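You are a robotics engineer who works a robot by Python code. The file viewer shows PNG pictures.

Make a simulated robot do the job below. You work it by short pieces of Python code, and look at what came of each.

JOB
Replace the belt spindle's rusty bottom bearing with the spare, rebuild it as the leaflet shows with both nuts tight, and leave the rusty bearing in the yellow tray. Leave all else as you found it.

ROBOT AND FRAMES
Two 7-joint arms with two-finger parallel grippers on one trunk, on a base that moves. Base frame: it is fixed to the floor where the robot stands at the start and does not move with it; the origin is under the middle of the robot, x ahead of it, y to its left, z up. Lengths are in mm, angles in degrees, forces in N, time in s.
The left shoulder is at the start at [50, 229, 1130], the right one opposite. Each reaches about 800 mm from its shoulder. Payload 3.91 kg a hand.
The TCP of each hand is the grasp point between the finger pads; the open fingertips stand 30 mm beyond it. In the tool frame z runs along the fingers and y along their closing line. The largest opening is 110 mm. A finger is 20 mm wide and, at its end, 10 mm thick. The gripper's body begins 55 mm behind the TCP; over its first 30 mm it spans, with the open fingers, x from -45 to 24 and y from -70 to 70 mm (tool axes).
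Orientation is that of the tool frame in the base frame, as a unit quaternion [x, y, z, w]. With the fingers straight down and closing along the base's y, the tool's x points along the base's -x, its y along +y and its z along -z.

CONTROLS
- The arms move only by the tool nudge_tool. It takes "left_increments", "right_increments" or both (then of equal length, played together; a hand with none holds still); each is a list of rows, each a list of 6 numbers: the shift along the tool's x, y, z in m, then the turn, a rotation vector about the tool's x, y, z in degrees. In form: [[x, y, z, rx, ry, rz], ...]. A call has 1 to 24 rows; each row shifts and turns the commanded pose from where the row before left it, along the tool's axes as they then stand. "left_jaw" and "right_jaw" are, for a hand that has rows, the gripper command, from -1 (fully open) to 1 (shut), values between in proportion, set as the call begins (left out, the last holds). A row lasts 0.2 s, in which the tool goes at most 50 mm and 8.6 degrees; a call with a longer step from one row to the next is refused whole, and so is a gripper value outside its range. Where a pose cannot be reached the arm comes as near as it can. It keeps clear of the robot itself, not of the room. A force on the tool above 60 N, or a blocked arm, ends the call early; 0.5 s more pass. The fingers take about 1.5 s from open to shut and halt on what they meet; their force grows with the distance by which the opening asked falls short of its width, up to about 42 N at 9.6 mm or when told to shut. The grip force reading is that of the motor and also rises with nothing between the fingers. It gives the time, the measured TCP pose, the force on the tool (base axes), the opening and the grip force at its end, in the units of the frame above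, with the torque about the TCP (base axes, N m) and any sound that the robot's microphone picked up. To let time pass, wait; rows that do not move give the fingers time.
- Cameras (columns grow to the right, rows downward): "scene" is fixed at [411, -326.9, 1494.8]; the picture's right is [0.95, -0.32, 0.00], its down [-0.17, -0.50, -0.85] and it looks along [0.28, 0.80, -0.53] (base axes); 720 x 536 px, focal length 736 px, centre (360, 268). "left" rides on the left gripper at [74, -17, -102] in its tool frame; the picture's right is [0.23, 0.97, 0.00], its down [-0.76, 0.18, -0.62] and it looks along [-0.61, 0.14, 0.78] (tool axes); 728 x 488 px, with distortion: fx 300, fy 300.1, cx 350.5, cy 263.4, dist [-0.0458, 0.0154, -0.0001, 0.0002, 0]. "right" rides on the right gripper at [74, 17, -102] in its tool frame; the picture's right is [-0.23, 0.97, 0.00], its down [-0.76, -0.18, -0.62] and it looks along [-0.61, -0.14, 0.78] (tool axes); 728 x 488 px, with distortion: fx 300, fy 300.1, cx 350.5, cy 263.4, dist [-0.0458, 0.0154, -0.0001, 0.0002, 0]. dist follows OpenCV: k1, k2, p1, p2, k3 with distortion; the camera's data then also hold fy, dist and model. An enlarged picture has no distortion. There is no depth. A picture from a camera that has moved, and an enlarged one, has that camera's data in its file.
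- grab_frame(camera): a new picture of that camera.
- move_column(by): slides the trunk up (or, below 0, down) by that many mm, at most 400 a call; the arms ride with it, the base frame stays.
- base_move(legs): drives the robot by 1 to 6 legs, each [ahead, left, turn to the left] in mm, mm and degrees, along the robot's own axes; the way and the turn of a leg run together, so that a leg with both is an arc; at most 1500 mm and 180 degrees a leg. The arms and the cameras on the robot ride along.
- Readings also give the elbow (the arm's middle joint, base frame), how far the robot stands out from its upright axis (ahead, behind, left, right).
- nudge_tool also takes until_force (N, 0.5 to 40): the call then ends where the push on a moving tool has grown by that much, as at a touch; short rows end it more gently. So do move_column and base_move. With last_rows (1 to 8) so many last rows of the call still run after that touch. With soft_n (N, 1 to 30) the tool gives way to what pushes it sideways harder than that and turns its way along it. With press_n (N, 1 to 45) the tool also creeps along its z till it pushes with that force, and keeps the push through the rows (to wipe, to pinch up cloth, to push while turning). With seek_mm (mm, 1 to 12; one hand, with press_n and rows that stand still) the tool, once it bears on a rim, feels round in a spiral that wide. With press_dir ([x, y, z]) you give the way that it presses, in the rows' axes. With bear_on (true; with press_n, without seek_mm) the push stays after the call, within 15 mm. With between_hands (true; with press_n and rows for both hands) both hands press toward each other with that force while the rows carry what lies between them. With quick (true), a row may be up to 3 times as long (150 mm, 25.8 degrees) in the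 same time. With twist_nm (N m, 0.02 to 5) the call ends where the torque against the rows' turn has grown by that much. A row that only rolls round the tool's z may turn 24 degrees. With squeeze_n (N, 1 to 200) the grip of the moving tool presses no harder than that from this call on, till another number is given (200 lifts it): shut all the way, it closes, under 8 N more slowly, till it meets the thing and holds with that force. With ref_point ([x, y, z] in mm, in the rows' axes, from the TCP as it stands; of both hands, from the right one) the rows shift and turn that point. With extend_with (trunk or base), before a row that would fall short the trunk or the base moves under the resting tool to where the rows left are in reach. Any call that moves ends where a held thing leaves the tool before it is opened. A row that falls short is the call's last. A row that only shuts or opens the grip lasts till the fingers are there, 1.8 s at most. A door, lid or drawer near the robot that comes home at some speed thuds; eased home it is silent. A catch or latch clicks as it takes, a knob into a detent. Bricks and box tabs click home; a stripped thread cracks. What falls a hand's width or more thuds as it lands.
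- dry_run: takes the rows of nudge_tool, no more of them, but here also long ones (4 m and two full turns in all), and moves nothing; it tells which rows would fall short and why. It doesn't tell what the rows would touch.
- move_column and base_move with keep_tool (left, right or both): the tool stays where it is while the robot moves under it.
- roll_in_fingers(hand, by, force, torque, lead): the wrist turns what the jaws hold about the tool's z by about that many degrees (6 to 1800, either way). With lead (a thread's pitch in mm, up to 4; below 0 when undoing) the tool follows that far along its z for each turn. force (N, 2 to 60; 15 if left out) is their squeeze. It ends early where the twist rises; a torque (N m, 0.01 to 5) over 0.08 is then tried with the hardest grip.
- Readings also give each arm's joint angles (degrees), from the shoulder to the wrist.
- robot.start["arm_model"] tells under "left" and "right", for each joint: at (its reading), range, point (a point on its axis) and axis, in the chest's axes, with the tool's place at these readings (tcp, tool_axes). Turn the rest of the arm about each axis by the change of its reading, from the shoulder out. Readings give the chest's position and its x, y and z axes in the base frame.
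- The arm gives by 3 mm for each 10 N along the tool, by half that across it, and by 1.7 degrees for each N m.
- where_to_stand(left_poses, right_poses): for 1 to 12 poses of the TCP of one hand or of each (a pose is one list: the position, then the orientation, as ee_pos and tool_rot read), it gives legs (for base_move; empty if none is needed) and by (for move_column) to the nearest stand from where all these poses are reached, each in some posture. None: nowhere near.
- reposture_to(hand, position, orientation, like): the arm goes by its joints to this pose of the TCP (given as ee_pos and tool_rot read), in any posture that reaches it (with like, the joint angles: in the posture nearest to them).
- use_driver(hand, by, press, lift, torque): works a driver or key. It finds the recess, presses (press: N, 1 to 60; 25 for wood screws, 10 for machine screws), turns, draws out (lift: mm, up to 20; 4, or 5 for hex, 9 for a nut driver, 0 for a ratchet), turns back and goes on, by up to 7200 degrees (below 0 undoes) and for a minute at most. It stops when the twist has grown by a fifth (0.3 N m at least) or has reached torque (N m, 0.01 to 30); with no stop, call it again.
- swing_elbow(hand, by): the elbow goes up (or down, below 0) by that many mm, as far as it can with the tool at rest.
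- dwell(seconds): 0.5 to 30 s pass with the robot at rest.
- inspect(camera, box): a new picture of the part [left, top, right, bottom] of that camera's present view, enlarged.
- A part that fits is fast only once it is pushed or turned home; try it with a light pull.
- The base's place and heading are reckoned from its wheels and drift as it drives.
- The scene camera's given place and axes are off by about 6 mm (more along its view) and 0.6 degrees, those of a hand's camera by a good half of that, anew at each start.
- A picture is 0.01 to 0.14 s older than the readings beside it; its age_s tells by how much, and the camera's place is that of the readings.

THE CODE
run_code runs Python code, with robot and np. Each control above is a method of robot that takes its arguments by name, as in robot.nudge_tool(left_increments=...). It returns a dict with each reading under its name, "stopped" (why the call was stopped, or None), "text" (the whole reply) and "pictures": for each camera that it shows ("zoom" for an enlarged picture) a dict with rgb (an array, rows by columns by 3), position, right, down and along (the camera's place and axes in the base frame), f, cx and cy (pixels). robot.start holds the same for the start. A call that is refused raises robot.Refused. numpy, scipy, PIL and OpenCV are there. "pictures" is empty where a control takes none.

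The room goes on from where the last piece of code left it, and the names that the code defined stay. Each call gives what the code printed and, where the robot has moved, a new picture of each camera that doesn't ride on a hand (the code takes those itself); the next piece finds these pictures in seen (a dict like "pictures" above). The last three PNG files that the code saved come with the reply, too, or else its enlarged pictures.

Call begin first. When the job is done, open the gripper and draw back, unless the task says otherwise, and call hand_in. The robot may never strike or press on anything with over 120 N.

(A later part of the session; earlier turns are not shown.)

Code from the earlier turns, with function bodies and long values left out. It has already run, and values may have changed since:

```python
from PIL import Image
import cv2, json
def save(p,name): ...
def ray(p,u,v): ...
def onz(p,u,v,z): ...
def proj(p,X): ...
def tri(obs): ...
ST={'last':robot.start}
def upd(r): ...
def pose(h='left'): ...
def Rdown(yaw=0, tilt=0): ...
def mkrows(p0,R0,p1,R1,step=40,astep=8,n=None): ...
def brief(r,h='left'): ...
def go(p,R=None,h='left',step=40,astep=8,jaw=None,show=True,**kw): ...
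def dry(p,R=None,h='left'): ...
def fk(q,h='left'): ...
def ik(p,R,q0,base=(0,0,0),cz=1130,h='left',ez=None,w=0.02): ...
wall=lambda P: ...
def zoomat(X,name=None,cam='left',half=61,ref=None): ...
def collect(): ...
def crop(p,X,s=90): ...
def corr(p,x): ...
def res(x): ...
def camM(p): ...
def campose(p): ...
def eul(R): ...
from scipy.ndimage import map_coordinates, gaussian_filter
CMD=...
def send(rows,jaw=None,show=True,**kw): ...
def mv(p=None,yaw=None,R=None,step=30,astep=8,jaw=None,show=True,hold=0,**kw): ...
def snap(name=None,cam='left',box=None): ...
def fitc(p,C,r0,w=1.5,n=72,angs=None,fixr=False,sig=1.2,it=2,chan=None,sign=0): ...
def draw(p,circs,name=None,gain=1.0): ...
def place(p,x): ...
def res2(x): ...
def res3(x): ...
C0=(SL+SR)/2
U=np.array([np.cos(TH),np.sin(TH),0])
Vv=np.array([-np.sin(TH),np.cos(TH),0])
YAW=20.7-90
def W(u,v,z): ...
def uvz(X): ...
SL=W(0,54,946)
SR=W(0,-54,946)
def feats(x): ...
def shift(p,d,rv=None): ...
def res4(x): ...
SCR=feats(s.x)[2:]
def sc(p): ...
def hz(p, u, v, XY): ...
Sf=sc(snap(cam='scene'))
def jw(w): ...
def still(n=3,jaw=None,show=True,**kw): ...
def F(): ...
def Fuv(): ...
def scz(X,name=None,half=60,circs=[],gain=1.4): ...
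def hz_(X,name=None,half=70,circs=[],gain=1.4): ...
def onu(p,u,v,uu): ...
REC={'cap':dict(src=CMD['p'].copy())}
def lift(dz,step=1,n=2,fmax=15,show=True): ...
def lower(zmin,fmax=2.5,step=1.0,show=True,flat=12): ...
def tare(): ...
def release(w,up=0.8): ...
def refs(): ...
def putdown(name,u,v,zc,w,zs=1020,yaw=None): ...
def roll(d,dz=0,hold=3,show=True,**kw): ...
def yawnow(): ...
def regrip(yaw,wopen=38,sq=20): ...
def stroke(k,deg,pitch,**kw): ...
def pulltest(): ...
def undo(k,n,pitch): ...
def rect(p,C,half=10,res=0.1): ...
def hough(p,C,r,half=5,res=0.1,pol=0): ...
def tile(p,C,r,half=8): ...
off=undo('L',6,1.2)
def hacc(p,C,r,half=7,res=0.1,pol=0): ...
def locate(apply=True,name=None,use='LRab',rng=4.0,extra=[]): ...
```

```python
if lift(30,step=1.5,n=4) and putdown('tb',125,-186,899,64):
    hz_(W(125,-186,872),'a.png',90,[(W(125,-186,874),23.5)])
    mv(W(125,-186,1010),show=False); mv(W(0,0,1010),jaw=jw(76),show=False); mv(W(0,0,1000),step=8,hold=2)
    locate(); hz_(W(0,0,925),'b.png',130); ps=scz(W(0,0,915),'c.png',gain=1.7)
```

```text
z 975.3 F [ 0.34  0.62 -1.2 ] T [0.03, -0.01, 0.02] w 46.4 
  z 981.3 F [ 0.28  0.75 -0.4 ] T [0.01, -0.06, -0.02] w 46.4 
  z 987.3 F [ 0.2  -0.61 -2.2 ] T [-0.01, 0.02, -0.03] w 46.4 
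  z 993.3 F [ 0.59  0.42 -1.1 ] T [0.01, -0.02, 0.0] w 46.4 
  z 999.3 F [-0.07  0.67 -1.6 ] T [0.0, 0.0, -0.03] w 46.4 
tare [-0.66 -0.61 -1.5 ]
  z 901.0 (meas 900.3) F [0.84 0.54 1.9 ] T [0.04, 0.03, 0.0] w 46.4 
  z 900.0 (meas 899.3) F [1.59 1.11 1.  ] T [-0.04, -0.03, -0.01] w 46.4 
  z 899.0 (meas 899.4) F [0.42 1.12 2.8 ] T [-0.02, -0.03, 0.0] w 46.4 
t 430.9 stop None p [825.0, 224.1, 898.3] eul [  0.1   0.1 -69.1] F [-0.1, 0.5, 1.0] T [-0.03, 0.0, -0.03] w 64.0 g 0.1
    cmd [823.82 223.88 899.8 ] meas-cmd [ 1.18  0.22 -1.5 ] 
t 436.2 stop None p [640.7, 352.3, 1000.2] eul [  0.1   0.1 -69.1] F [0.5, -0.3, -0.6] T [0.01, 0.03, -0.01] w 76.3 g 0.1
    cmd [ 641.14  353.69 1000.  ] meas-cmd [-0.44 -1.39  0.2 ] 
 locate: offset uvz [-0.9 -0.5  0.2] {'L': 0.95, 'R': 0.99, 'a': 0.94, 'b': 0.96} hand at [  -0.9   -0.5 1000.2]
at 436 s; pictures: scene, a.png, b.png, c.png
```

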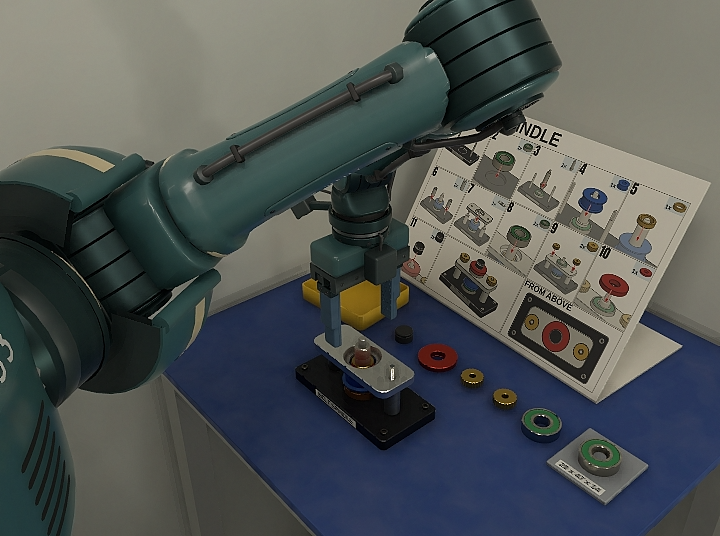

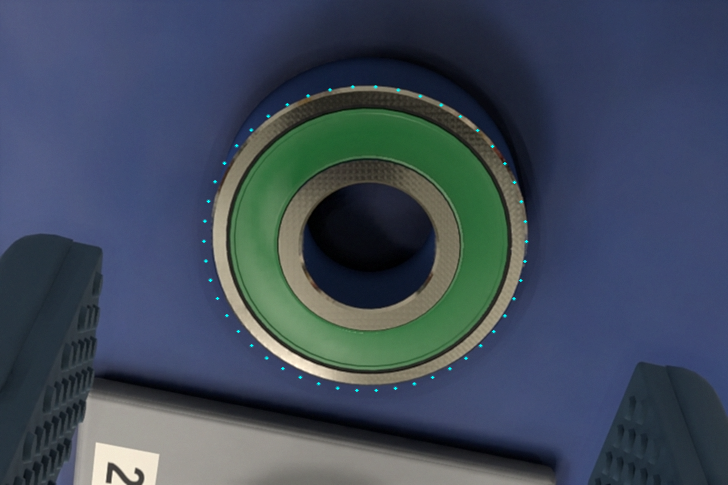

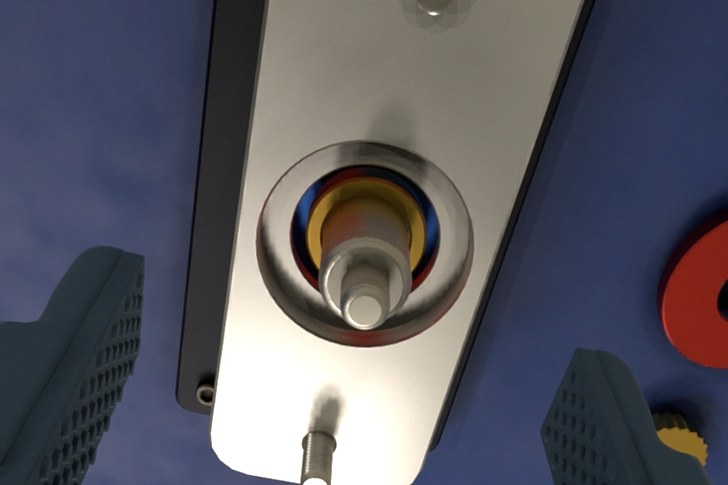

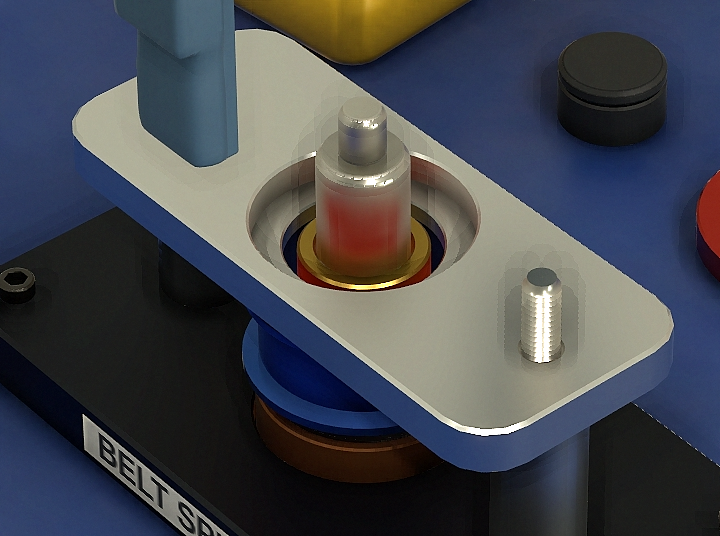

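```python
for u,v in [(-30,-225),(-30,165)]:
    rows=mkrows(CMD['p'],CMD['R'],W(u,v,1030),Rdown(YAW),60)+mkrows(W(u,v,1030),Rdown(YAW),W(u,v,890),Rdown(YAW),60)
    print((u,v),robot.dry_run(left_increments=rows)['text'][:150])
mv(W(0,0,962),step=10,hold=2,show=False); locate(use='LR'); mv(W(0,0,949.5),step=3,hold=3); locate(use='LR',apply=False)
still(8,jaw=1,squeeze_n=35); still(3)
REC['plate']=dict(src=CMD['p'].copy(),r0=refs())
if lift(12):
    REC['plate']['r1']=refs()
    scz(W(0,0,925),'a.png',half=70); snap('b.png')
```

```text
(-30, -225) every row is in reach
(-30, 165) every row is in reach
 locate: offset uvz [ 0.7 -0.4 -0.5] {'L': 0.99, 'R': 0.98} hand at [  0.7  -0.4 961.5]
t 439.2 stop None p [642.1, 355.4, 948.5] eul [  0.1   0.1 -69.1] F [0.0, -0.2, -0.6] T [-0.04, -0.02, -0.01] w 76.3 g 0.1
    cmd [641.14 353.69 949.5 ] meas-cmd [ 0.96  1.71 -1.  ] 
 locate: offset uvz [ 2.9 -3.2  4. ] {'L': 0.62, 'R': 0.61} hand at [  2.9  -3.2 953.5]
t 441.6 stop None p [641.8, 355.3, 948.5] eul [  0.1   0.1 -69.1] F [-0.8, 0.3, -0.3] T [0.01, -0.02, 0.01] w 57.7 g 33.6
    cmd [641.14 353.69 949.5 ] meas-cmd [ 0.66  1.61 -1.  ] 
t 442.3 stop None p [641.8, 355.3, 948.5] eul [  0.1   0.1 -69.1] F [-0.1, 0.4, 0.3] T [0.0, 0.01, 0.0] w 57.7 g 33.1
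    cmd [641.14 353.69 949.5 ] meas-cmd [ 0.66  1.61 -1.  ] 
  z 951.5 F [-2.07  1.32 -2.  ] T [0.01, 0.09, -0.02] w 57.7 
  z 953.5 F [-0.85  0.   -1.4 ] T [-0.01, 0.01, 0.02] w 57.7 
  z 955.5 F [ 0.1   0.82 -0.9 ] T [0.01, 0.0, -0.02] w 57.7 
  z 957.5 F [-2.87  1.73 -2.5 ] T [0.02, 0.13, -0.02] w 57.7 
  z 959.5 F [-1.78  1.53 -2.2 ] T [0.02, 0.09, 0.02] w 57.7 
  z 961.5 F [-0.32 -0.84 -1.6 ] T [-0.01, -0.02, -0.01] w 57.7
at 448 s; pictures: scene, a.png, b.png
```

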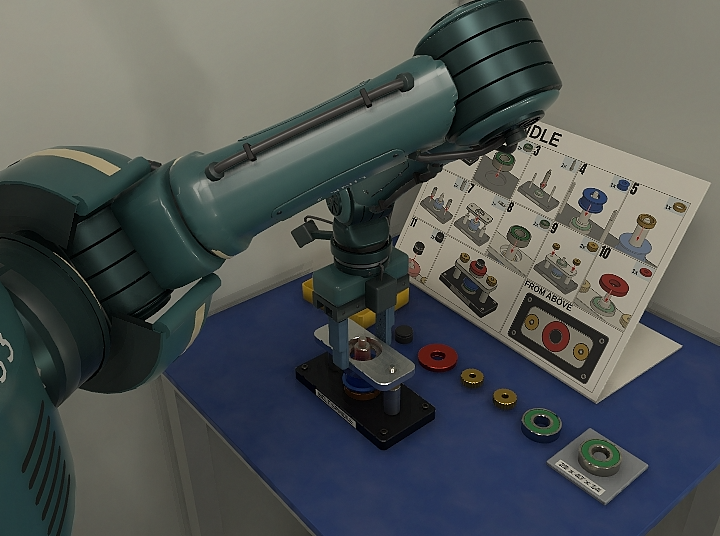

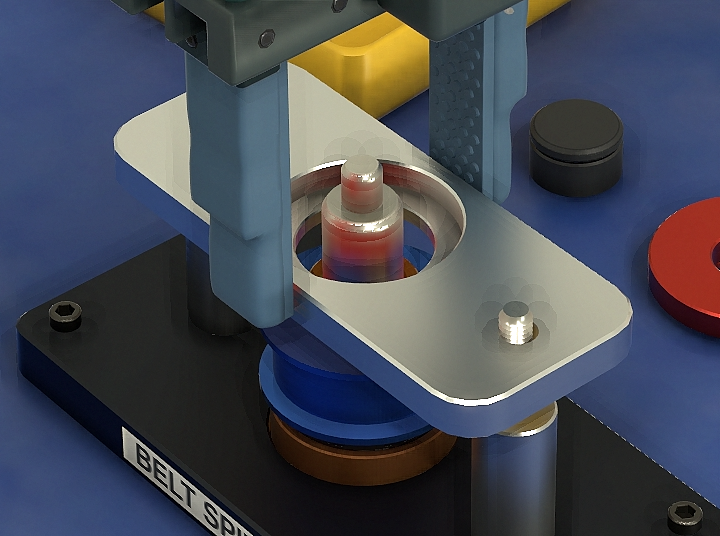

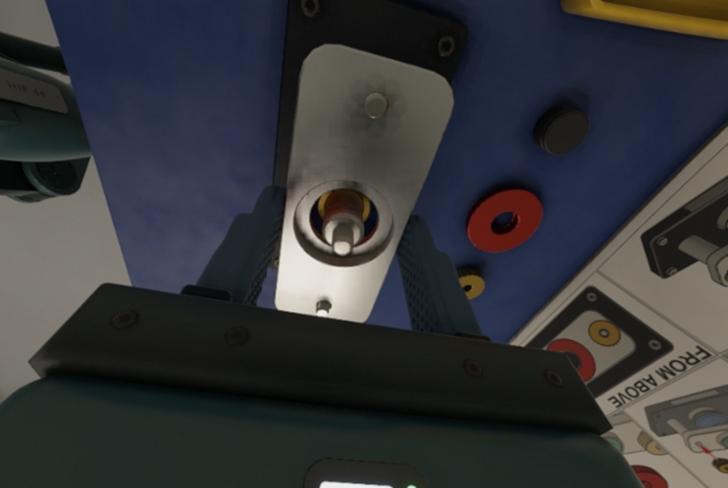

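```python
if lift(32,step=1.5,n=4) and putdown('plate',-30,-225,893,76):
    mv(W(-30,-225,1010),hold=2,show=False); snap('a.png')
    mv(W(0,0,1010),jaw=jw(40),show=False); mv(W(0,0,1005),step=8,hold=2)
    locate(); hz_(W(0,0,925),'b.png',130)
    mv(W(0,0,1050),show=False); ps=scz(W(0,0,912),'c.png',half=70,gain=1.7)
```

```text
z 967.5 F [ 0.23  0.34 -2.3 ] T [-0.02, -0.01, 0.01] w 57.7 
  z 973.5 F [-0.57 -0.1  -1.3 ] T [0.0, 0.0, -0.01] w 57.7 
  z 979.5 F [-0.09  0.04 -2.1 ] T [0.01, -0.03, 0.0] w 57.7 
  z 985.5 F [ 0.6  -0.12 -1.6 ] T [0.0, -0.02, 0.01] w 57.7 
  z 991.5 F [ 0.53  0.55 -1.9 ] T [0.01, -0.03, 0.02] w 57.7 
  z 993.5 F [-0.53 -0.55 -1.8 ] T [0.0, -0.01, -0.02] w 57.7 
tare [ 0.27 -0.42 -1.7 ]
  z 895.0 (meas 893.9) F [-0.5   0.08 -0.8 ] T [-0.02, 0.03, 0.03] w 57.7 
  z 894.0 (meas 892.4) F [-0.34  1.09  2.4 ] T [0.07, 0.01, -0.01] w 57.7 
  z 893.0 (meas 892.3) F [-0.39  1.22  3.6 ] T [0.0, -0.11, 0.01] w 57.7 
t 469.9 stop None p [693.9, 134.6, 891.6] eul [  0.2  -0.  -69.2] F [0.4, 0.5, -0.4] T [0.04, 0.03, -0.04] w 75.7 g 0.1
    cmd [692.61 132.61 893.8 ] meas-cmd [ 1.29  1.99 -2.2 ] 
t 475.2 stop None p [640.1, 355.0, 1003.3] eul [  0.3  -0.1 -69.2] F [0.0, -0.7, -0.3] T [-0.04, -0.03, 0.0] w 40.6 g 0.1
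    cmd [ 641.14  353.69 1005.  ] meas-cmd [-1.04  1.31 -1.7 ] 
 locate: offset uvz [ 0.1  0.8 -1. ] {'L': 0.95, 'R': 0.97, 'a': 0.91, 'b': 0.88} hand at [   0.1    0.8 1004. ]
at 476 s; pictures: scene, a.png, b.png, c.png
```

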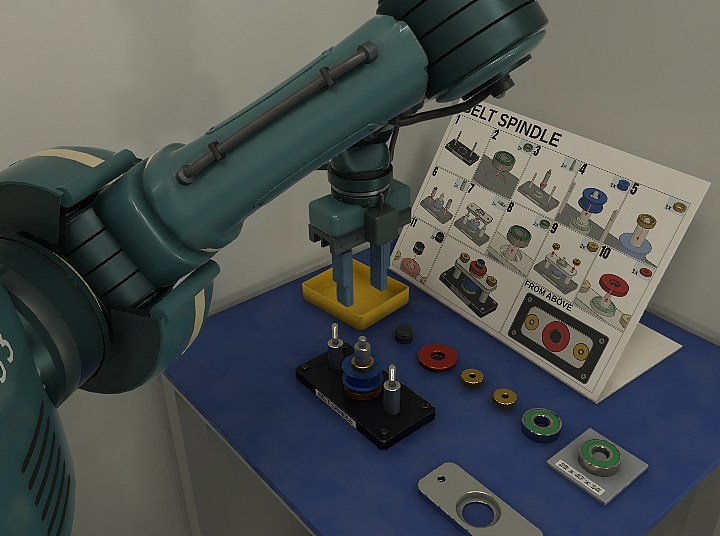

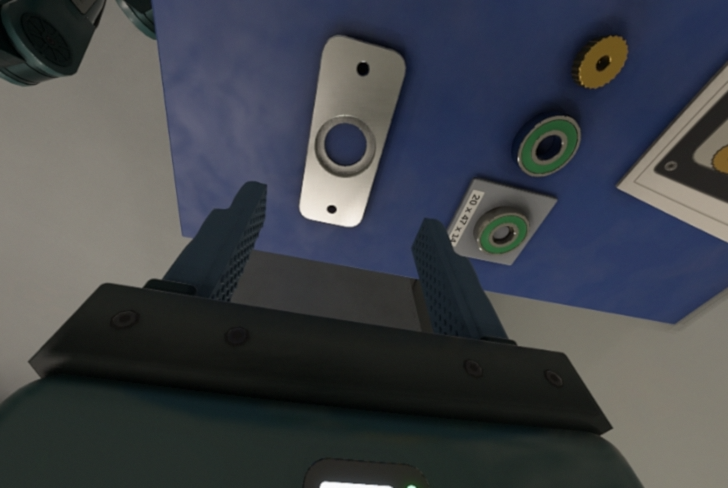

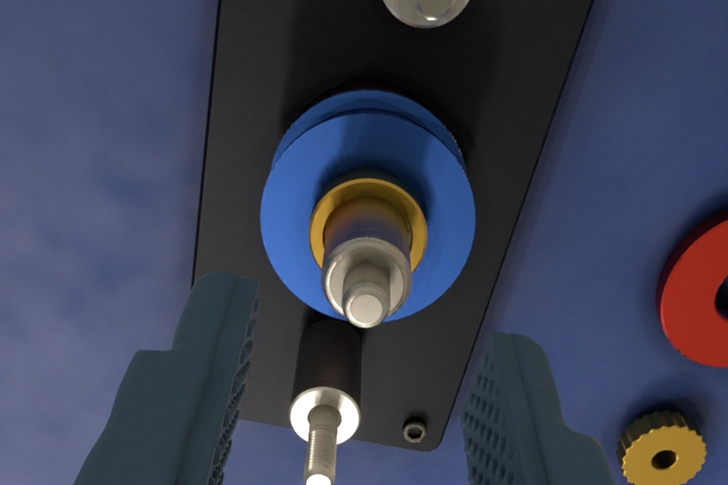

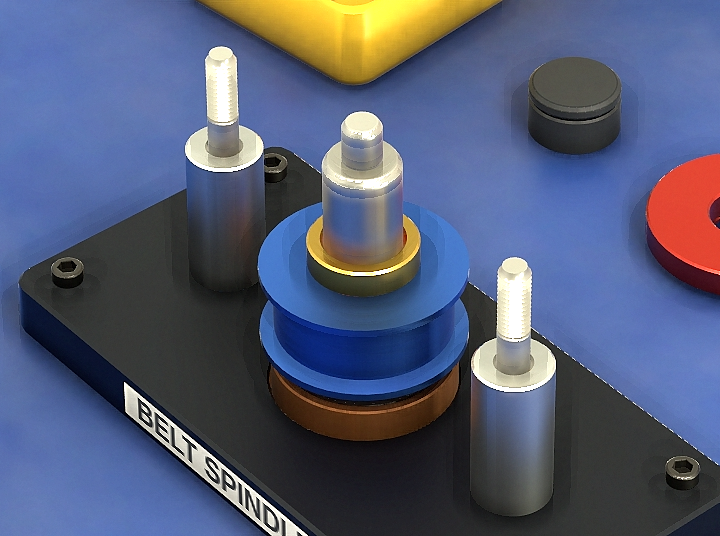

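```python
print('ring top',uvz(hz(ps,363,240,C0)),'pulley top',uvz(hz(ps,363,263,C0)))
mv(W(0,0,970),step=15,hold=2,show=False); locate(use='LR'); mv(W(0,0,962),step=3,hold=2,show=False); locate(use='LR'); mv(W(0,0,954.5),step=3,hold=3)
still(8,jaw=1,squeeze_n=200); still(3)
REC['shaft']=dict(src=CMD['p'].copy(),r0=refs())
if lift(10):
    scz(W(0,0,912),'a.png',half=70,gain=1.7)
    if lift(12):
        REC['shaft']['r1']=refs(); scz(W(0,0,912),'b.png',half=70,gain=1.7); snap('c.png')
```

```text
ring top [  0.17  -0.14 920.59] pulley top [  0.13  -0.11 913.52]
 locate: offset uvz [-0.6  0.   1.7] {'L': 1.0, 'R': 0.99} hand at [ -0.6  -0.  971.7]
 locate: offset uvz [ 0.9 -0.5 -0.4] {'L': 0.99, 'R': 0.99} hand at [  0.9  -0.5 961.6]
t 480.5 stop None p [639.7, 354.8, 952.4] eul [  0.4   0.  -69.2] F [0.4, 0.6, 0.1] T [0.01, -0.02, -0.01] w 40.6 g 0.1
    cmd [641.14 353.69 954.5 ] meas-cmd [-1.44  1.11 -2.1 ] 
t 482.7 stop None p [639.8, 354.8, 952.5] eul [  0.3   0.  -69.2] F [1.2, 0.1, 0.0] T [-0.03, -0.03, 0.01] w 18.3 g 41.2
    cmd [641.14 353.69 954.5 ] meas-cmd [-1.34  1.11 -2.  ] 
t 483.4 stop None p [639.8, 354.8, 952.5] eul [  0.3   0.  -69.2] F [0.3, -0.3, 0.2] T [0.0, 0.04, -0.02] w 18.3 g 41.7
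    cmd [641.14 353.69 954.5 ] meas-cmd [-1.34  1.11 -2.  ] 
  z 956.5 F [ 0.12 -0.26 -2.6 ] T [-0.04, -0.02, 0.0] w 18.3 
  z 958.5 F [ 0.68 -0.47 -1.9 ] T [0.02, 0.02, -0.02] w 18.3 
  z 960.5 F [ 0.54  0.01 -3.  ] T [-0.01, 0.01, -0.01] w 18.3 
  z 962.5 F [-0.43  0.27 -3.1 ] T [0.01, 0.02, 0.01] w 18.3 
  z 964.5 F [ 0.92 -0.67 -2.2 ] T [0.03, 0.01, 0.01] w 18.3 
  z 966.5 F [ 0.25  0.65 -2.3 ] T [-0.01, 0.02, -0.04] w 18.3 
  z 968.5 F [-0.48 -0.14 -3.4 ] T [-0.02, 0.01, 0.03] w 18.3 
  z 970.5 F [-0.35 -0.08 -2.7 ] T [-0.03, -0.02, 0.01] w 18.3 
  z 972.5 F [-0.39 -1.03 -2.9 ] T [0.02, -0.04, -0.04] w 18.3 
  z 974.5 F [ 0.29 -0.64 -2.1 ] T [-0.02, -0.02, -0.01] w 18.3 
  z 976.5 F [-0.1  -0.82 -2.9 ] T [0.01, 0.05, 0.0] w 18.3
at 494 s; pictures: scene, a.png, b.png, c.png
```

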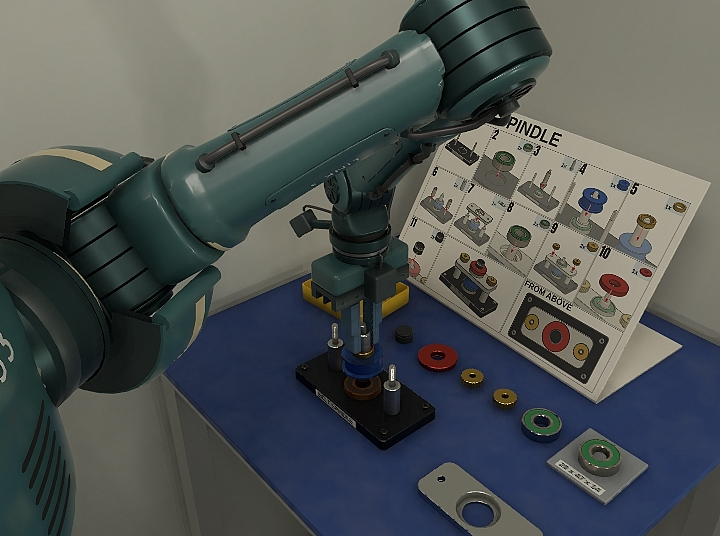

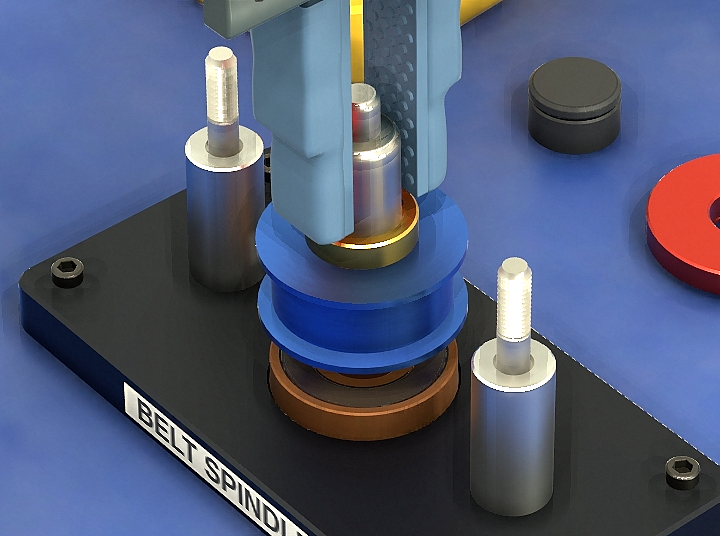

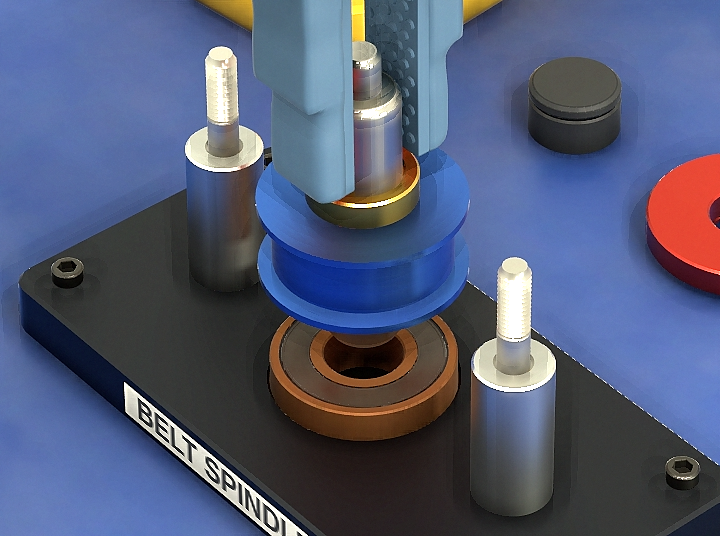

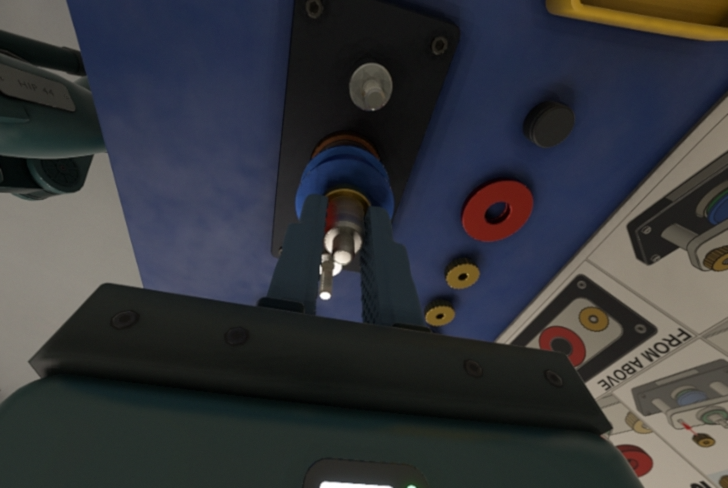

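```python
mv(W(0,0,1048),step=12,show=False); mv(W(-30,165,1048),step=15,show=False); mv(W(-30,165,960),step=15); print(tare())
ok=lower(951,step=3) or lower(938,step=0.7,fmax=3.5)
scz(W(-30,165,905),'a.png',half=60,gain=1.6); hz_(CMD['p']-[0,0,35],'b.png',90)
```

```text
t 500.3 stop None p [553.2, 495.4, 958.9] eul [  0.3  -0.1 -69.2] F [0.2, -0.3, -3.2] T [0.0, 0.04, 0.0] w 18.3 g 42.4
    cmd [554.76 497.44 960.  ] meas-cmd [-1.56 -2.04 -1.1 ] 
[-0.77 -0.35 -2.6 ]
  z 957.0 (meas 954.8) F [0.84 0.54 0.4 ] T [0.02, 0.03, 0.0] w 18.3 
  z 954.0 (meas 951.3) F [ 1.45  0.73 -0.5 ] T [-0.02, 0.0, -0.01] w 18.3 
  z 951.0 (meas 948.7) F [ 0.63 -0.02 -0.2 ] T [-0.04, -0.01, 0.0] w 18.3 
  z 950.3 (meas 948.7) F [ 0.64 -0.56  0.  ] T [0.01, 0.0, -0.01] w 18.3 
  z 949.6 (meas 946.8) F [ 0.89  0.09 -0.3 ] T [-0.01, 0.02, -0.03] w 18.3 
  z 948.9 (meas 946.8) F [0.06 0.73 0.5 ] T [0.01, 0.02, 0.02] w 18.3 
  z 948.2 (meas 946.7) F [ 0.23 -0.52 -1.1 ] T [0.02, -0.01, 0.01] w 18.3 
  z 947.5 (meas 945.9) F [ 0.69 -0.15 -0.9 ] T [-0.02, -0.01, 0.03] w 18.3 
  z 946.8 (meas 945.0) F [ 0.76  0.03 -0.9 ] T [0.01, 0.01, -0.01] w 18.3 
  z 946.1 (meas 945.0) F [0.68 0.38 0.3 ] T [0.05, -0.01, -0.02] w 18.3 
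  z 945.4 (meas 942.8) F [ 0.62  0.51 -0.6 ] T [0.02, 0.01, 0.02] w 18.3 
  z 944.7 (meas 941.5) F [0.9  0.41 0.1 ] T [-0.04, 0.03, -0.01] w 18.3 
  z 944.0 (meas 941.5) F [ 1.48  1.37 -1.  ] T [0.0, 0.01, 0.01] w 18.3 
  z 943.3 (meas 942.7) F [1.44 0.42 3.2 ] T [0.0, 0.01, 0.01] w 18.3 
  z 942.6 (meas 942.7) F [1.34 0.99 5.5 ] T [0.09, -0.03, 0.0] w 18.3
at 515 s; pictures: scene, a.png, b.png
```

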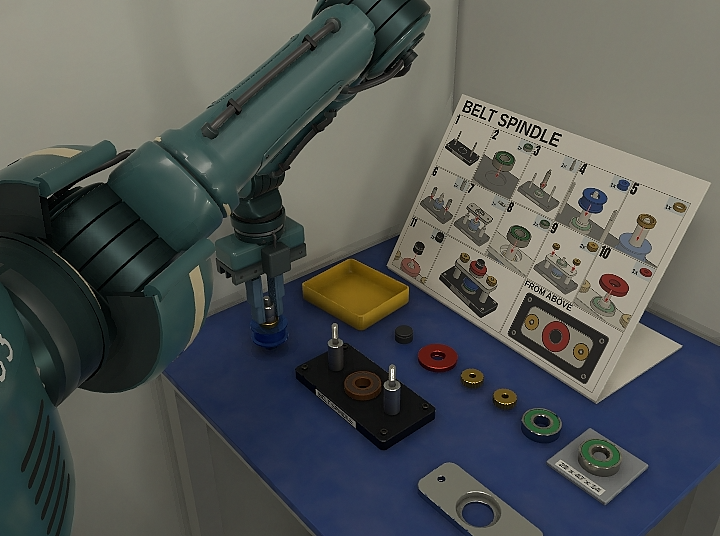

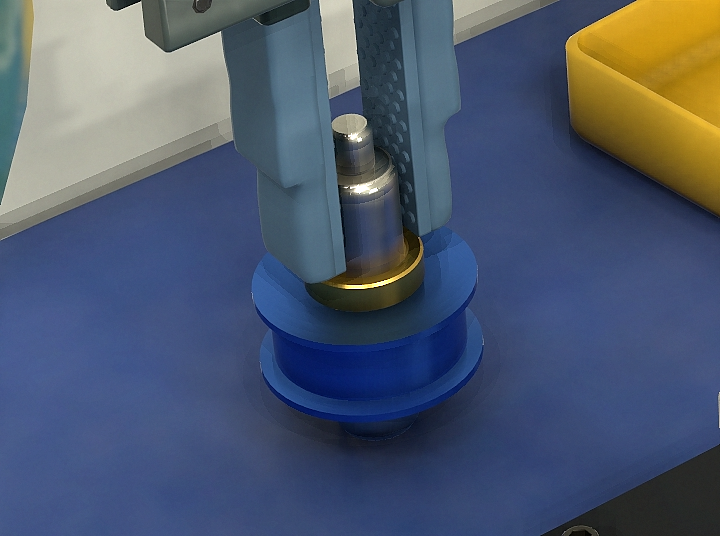

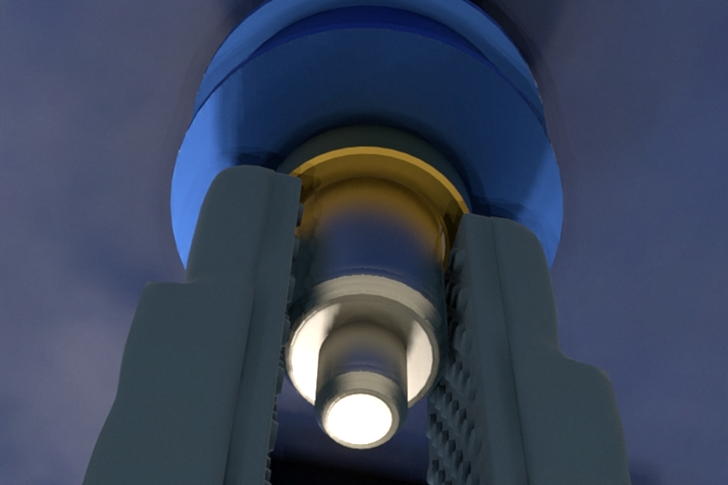

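```python
REC['shaft']['img']=hz_(CMD['p']-[0,0,24],None,100)
mv(CMD['p']+[0,0,0.4],hold=2)
still(5,jaw=jw(15)); still(6,jaw=jw(22.5)); still(6)
scz(W(-30,165,905),'a.png',half=60,gain=1.6); hz_(CMD['p']-[0,0,35],'b.png',90)
```

```text
t 515.8 stop None p [553.1, 497.6, 942.7] eul [  0.3  -0.1 -69.2] F [0.4, 1.0, 1.2] T [-0.01, -0.01, 0.01] w 18.3 g 41.3
    cmd [554.76 497.44 943.  ] meas-cmd [-1.66  0.16 -0.3 ] 
t 517.0 stop None p [553.1, 497.6, 942.7] eul [  0.3  -0.1 -69.2] F [0.5, -1.0, -0.3] T [-0.02, 0.02, 0.02] w 18.8 g 18.0
    cmd [554.76 497.44 943.  ] meas-cmd [-1.66  0.16 -0.3 ] 
t 518.4 stop None p [552.6, 498.2, 941.8] eul [  0.3  -0.1 -69.2] F [0.5, 0.8, -0.3] T [-0.01, 0.01, 0.02] w 22.9 g 0.0
    cmd [554.76 497.44 943.  ] meas-cmd [-2.16  0.76 -1.2 ] 
t 519.7 stop None p [552.7, 498.3, 941.8] eul [  0.3  -0.1 -69.2] F [-0.1, 0.0, 0.1] T [0.0, -0.01, 0.0] w 22.9 g 0.1
    cmd [554.76 497.44 943.  ] meas-cmd [-2.06  0.86 -1.2 ]
at 520 s; pictures: scene, a.png, b.png
```

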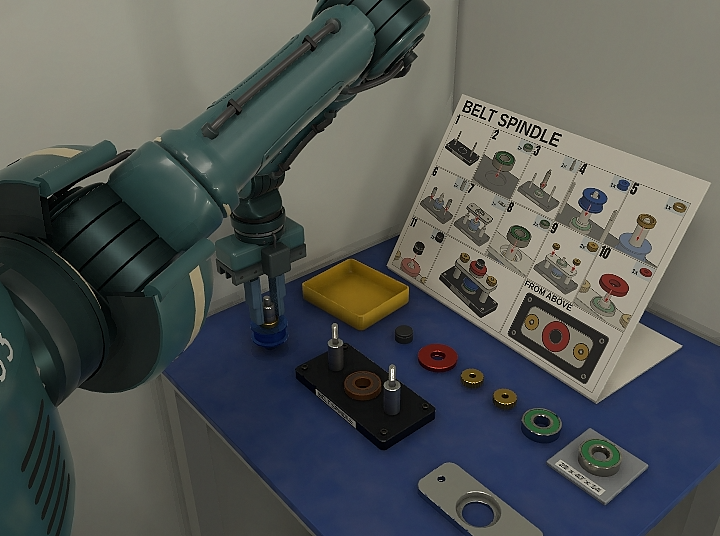

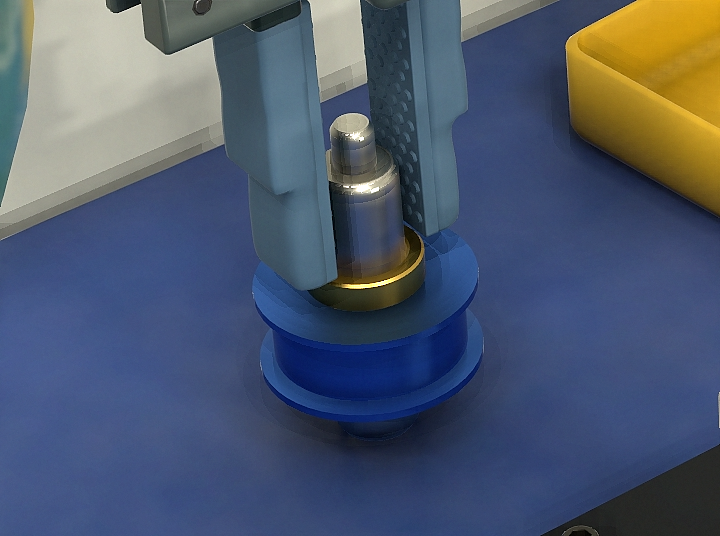

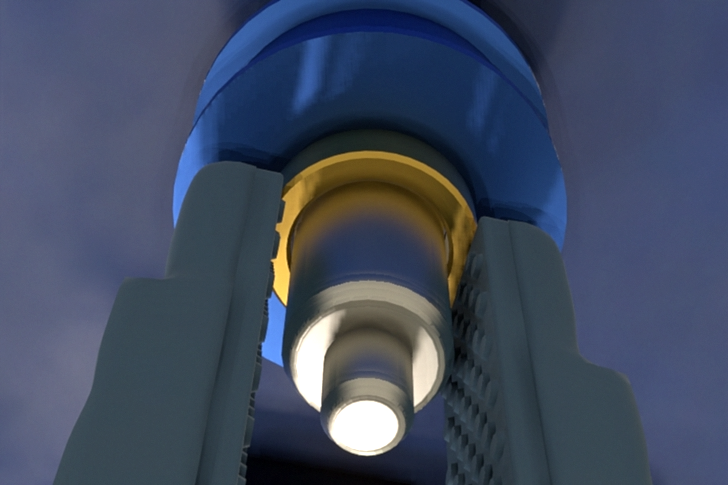

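```python
still(5,jaw=jw(46)); REC['shaft']['dst']=CMD['p'].copy()
mv(CMD['p']+[0,0,45],step=8,hold=2,show=False); REC['shaft']['above']=hz_(W(-30,165,935),None,80)
mv(W(-30,165,1025),step=15,show=False); mv(W(0,0,1025),jaw=jw(64),step=25,show=False); mv(W(0,0,975),step=15,hold=2,show=False); locate()
p=hz_(W(0,0,885),'a.png',80,[(W(0,0,885),23.5)])
mv(W(0,0,930),step=10,hold=2,show=False); locate(use='Lab'); mv(W(0,0,915),step=5,hold=3); 
ps=scz(W(0,0,890),'b.png',gain=1.8); p=hz_(W(0,0,885),'c.png',100,[(W(0,0,885),23.5)])
```

```text
t 521.3 stop None p [552.6, 498.3, 941.8] eul [  0.3  -0.1 -69.2] F [0.4, -0.6, -0.3] T [0.03, 0.0, -0.01] w 45.4 g 0.1
    cmd [554.76 497.44 943.  ] meas-cmd [-2.16  0.86 -1.2 ] 
 locate: offset uvz [-0.1 -0.4  0. ] {'L': 1.0, 'R': 0.99, 'b': 0.86} hand at [ -0.1  -0.4 975. ]
 locate: offset uvz [-1.2  2.3  0.6] {'L': 0.99, 'b': 0.96} hand at [ -1.2   2.3 930.6]
t 530.2 stop None p [641.9, 351.7, 914.0] eul [  0.    0.  -69.1] F [-0.2, 0.1, -0.4] T [-0.01, 0.06, -0.01] w 63.8 g 0.1
    cmd [641.14 353.69 915.  ] meas-cmd [ 0.76 -1.99 -1.  ]
at 530 s; pictures: scene, a.png, b.png, c.png
```

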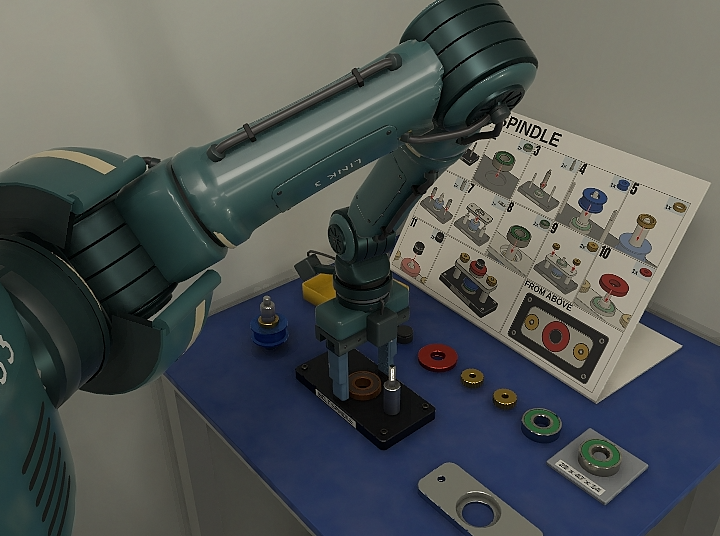

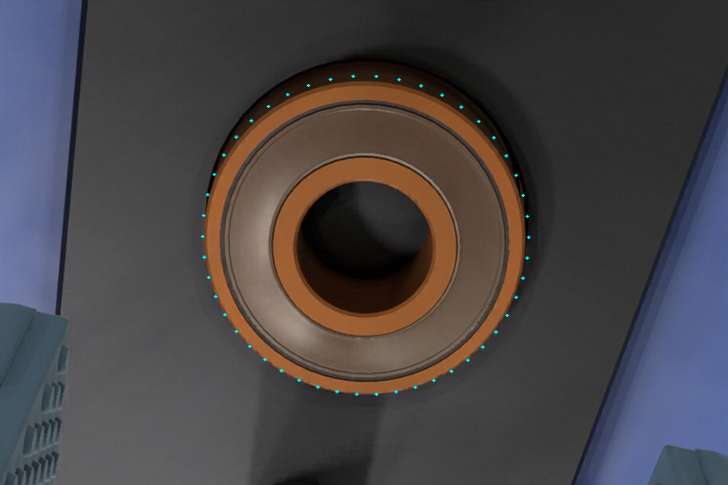

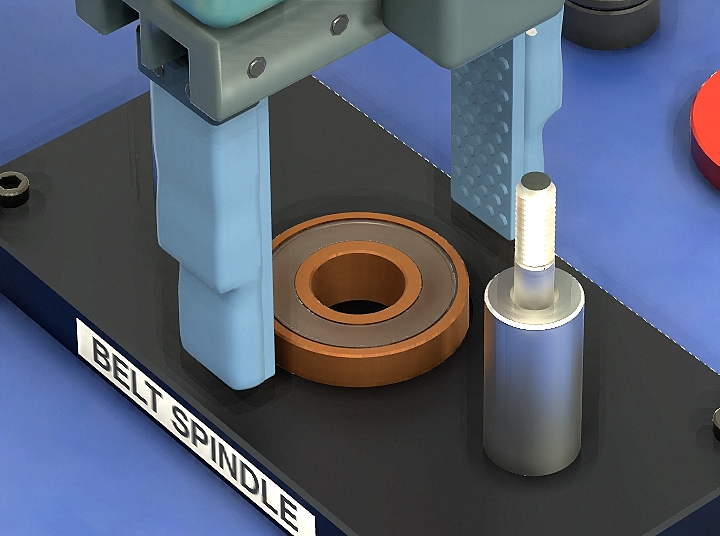

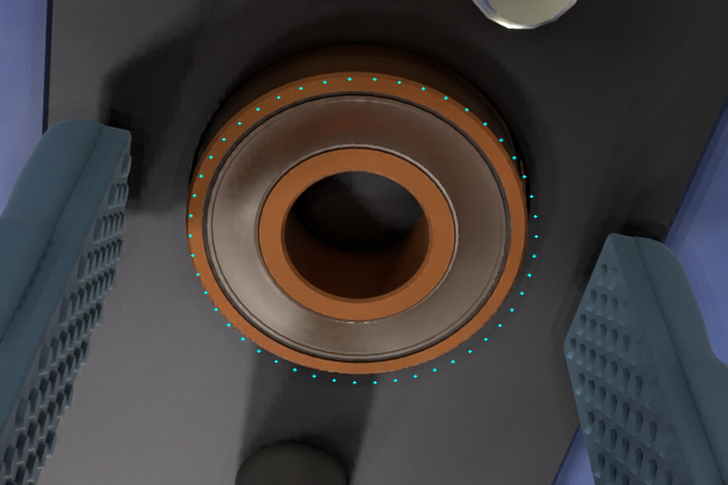

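```python
print('rusty top',uvz(hz(ps,358,281,C0)))
c,r_,q=fitc(p,W(-0.7,1,885.5),13,w=1.5,chan=[1,0,-1],sign=-1); print(uvz(c),r_,q)
CMD['p']=CMD['p']-(c-W(0,0,c[2]))
mv(W(0,0,912),step=3,hold=2); tare(); lower(904,step=0.7,fmax=2)
ZT_BASE=CMD['p'][2]; print('touch at',ZT_BASE)
mv(CMD['p']+[0,0,1.7],hold=3)
p=hz_(W(0,0,885),'a.png',100,[(W(0,0,885.5),23.5)])
c,r_,q=fitc(p,W(0,0,885.5),13,w=1.5,chan=[1,0,-1],sign=-1); print(uvz(c),r_,q)
still(8,jaw=1,squeeze_n=200); still(3)
REC['rusty']=dict(src=CMD['p'].copy(),r0=refs())
if lift(10,fmax=25):
    REC['rusty']['r1']=refs(); scz(W(0,0,890),'b.png',gain=1.8); hz_(CMD['p']-[0,0,24],'c.png',100)
```

```text
rusty top [  0.03  -0.02 886.03]
[ -1.17   1.1  885.5 ] 13.190559171916243 1.0
t 531.1 stop None p [641.2, 353.3, 909.7] eul [  0.    0.  -69.1] F [-0.7, 0.6, -0.7] T [0.0, 0.02, -0.02] w 63.8 g 0.1
    cmd [641.14 353.69 912.  ] meas-cmd [ 0.06 -0.39 -2.3 ] 
  z 911.3 (meas 909.1) F [-0.34  0.23  0.1 ] T [-0.02, 0.01, 0.01] w 63.8 
  z 910.6 (meas 909.4) F [-1.3  -0.04  0.6 ] T [-0.06, 0.01, 0.01] w 63.8 
  z 909.9 (meas 907.9) F [-0.91 -0.72  0.8 ] T [0.03, 0.0, 0.0] w 63.8 
  z 909.2 (meas 907.4) F [-0.22 -0.02  1.1 ] T [-0.01, 0.02, -0.03] w 63.8 
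  z 908.5 (meas 907.5) F [-0.81  0.41  0.8 ] T [0.02, -0.01, -0.01] w 63.8 
  z 907.8 (meas 905.2) F [ 0.01 -0.54  1.7 ] T [0.02, 0.03, -0.02] w 63.8 
  z 907.1 (meas 905.2) F [ 0.12 -0.26  2.6 ] T [0.04, 0.02, -0.02] w 63.7 
touch at 907.0999999999997
t 539.6 stop None p [642.0, 353.3, 907.1] eul [ -0.   -0.2 -69.1] F [0.3, 0.1, -0.1] T [-0.02, 0.02, -0.01] w 63.8 g 0.1
    cmd [641.14 353.69 908.8 ] meas-cmd [ 0.86 -0.39 -1.7 ] 
[ -0.12   0.47 885.5 ] 13.15998688857427 1.0
t 541.8 stop None p [642.1, 353.4, 907.1] eul [  0.    0.  -69.1] F [0.4, 0.0, -0.1] T [0.02, 0.0, 0.0] w 46.0 g 41.6
    cmd [641.14 353.69 908.8 ] meas-cmd [ 0.96 -0.29 -1.7 ] 
t 542.5 stop None p [642.1, 353.4, 907.1] eul [  0.    0.  -69.1] F [-0.4, -0.2, -0.5] T [-0.02, 0.03, 0.02] w 46.0 g 42.2
    cmd [641.14 353.69 908.8 ] meas-cmd [ 0.96 -0.29 -1.7 ] 
  z 910.8 F [ 0.53  0.55 -0.3 ] T [0.0, -0.01, -0.05] w 46.0 
  z 912.8 F [-0.74  0.6  -0.8 ] T [0.0, -0.03, 0.0] w 46.0 
  z 914.8 F [ 0.95 -0.04 -1.5 ] T [-0.02, 0.03, 0.01] w 46.0 
  z 916.8 F [ 0.29  0.21 -0.5 ] T [0.01, -0.01, 0.01] w 46.0 
  z 918.8 F [ 0.04  0.09 -0.9 ] T [0.0, 0.0, 0.0] w 46.0
at 547 s; pictures: scene, a.png, b.png, c.png
```

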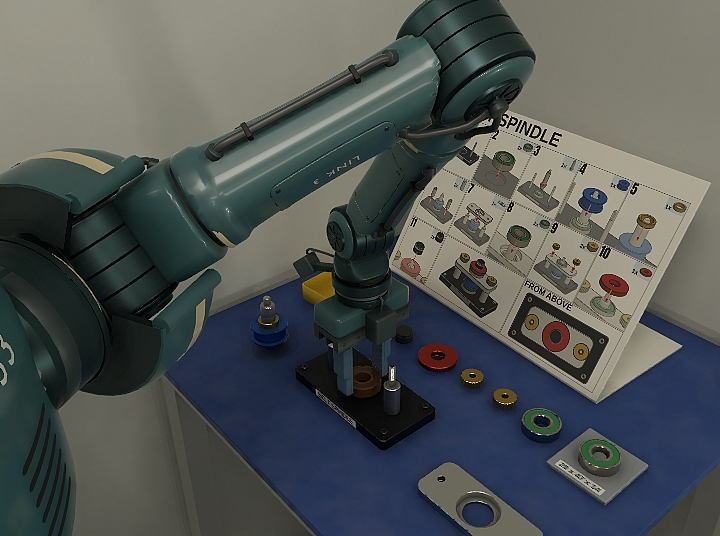

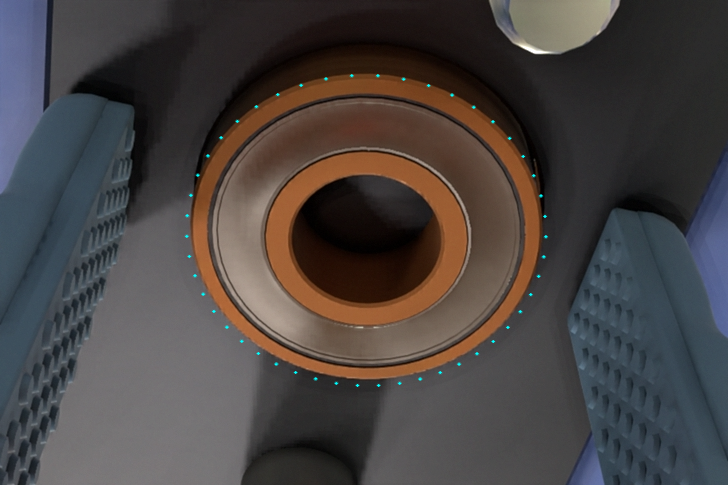

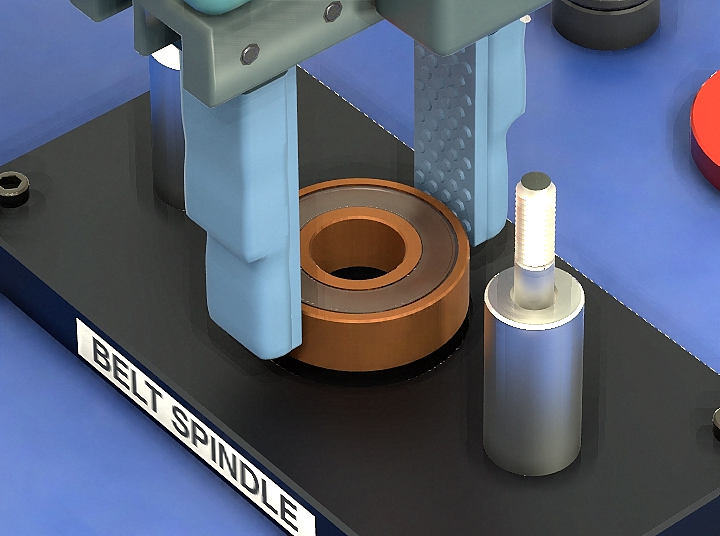

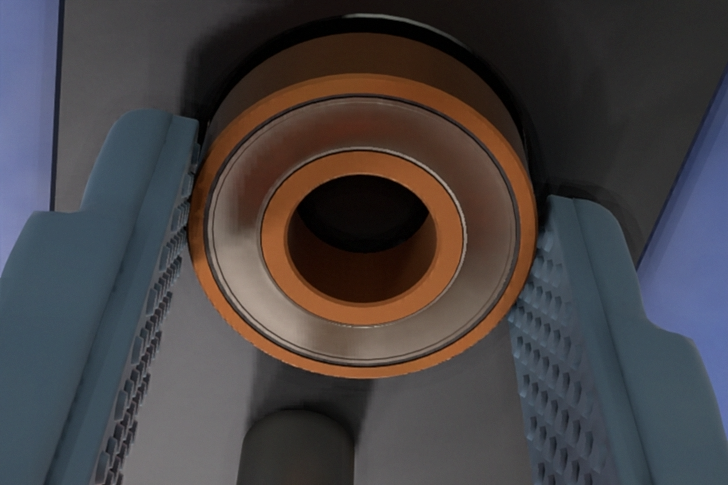

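```python
cs=[uvz(onz(Sf,*uv,882)) for uv in [(352,258),(409,288),(361,315),(303,285)]]; print(cs,np.mean(cs,0))
tc=np.mean(cs,0)
mv(W(0,0,1010),step=12,show=False); mv(W(70,60,1010),show=False); mv(W(tc[0],tc[1]-5,1010),20.7,step=20,show=False); mv(W(tc[0],tc[1]-5,950),step=15,hold=2)
print(ST['last']['left_joint angles'],ST['last']['left_elbow'])
snap('a.png'); scz(W(tc[0],tc[1],890),'b.png',half=80)
```

```text
[array([188.32, 251.2 , 882.  ]), array([197.3 , 125.75, 882.  ]), array([ 96.58, 118.75, 882.  ]), array([ 80.32, 237.66, 882.  ])] [140.63 183.34 882.  ]
t 555.0 stop None p [708.7, 571.8, 947.2] eul [-0.3 -0.3 20.7] F [0.1, 0.0, -1.6] T [-0.02, -0.03, 0.0] w 46.0 g 41.6
    cmd [709.65 570.23 950.  ] meas-cmd [-0.95  1.57 -2.8 ] 
[107.5, 58.0, 103.9, 72.9, 71.7, 65.9, 115.5] [665.1, 297.4, 1253.9]
at 555 s; pictures: scene, a.png, b.png
```

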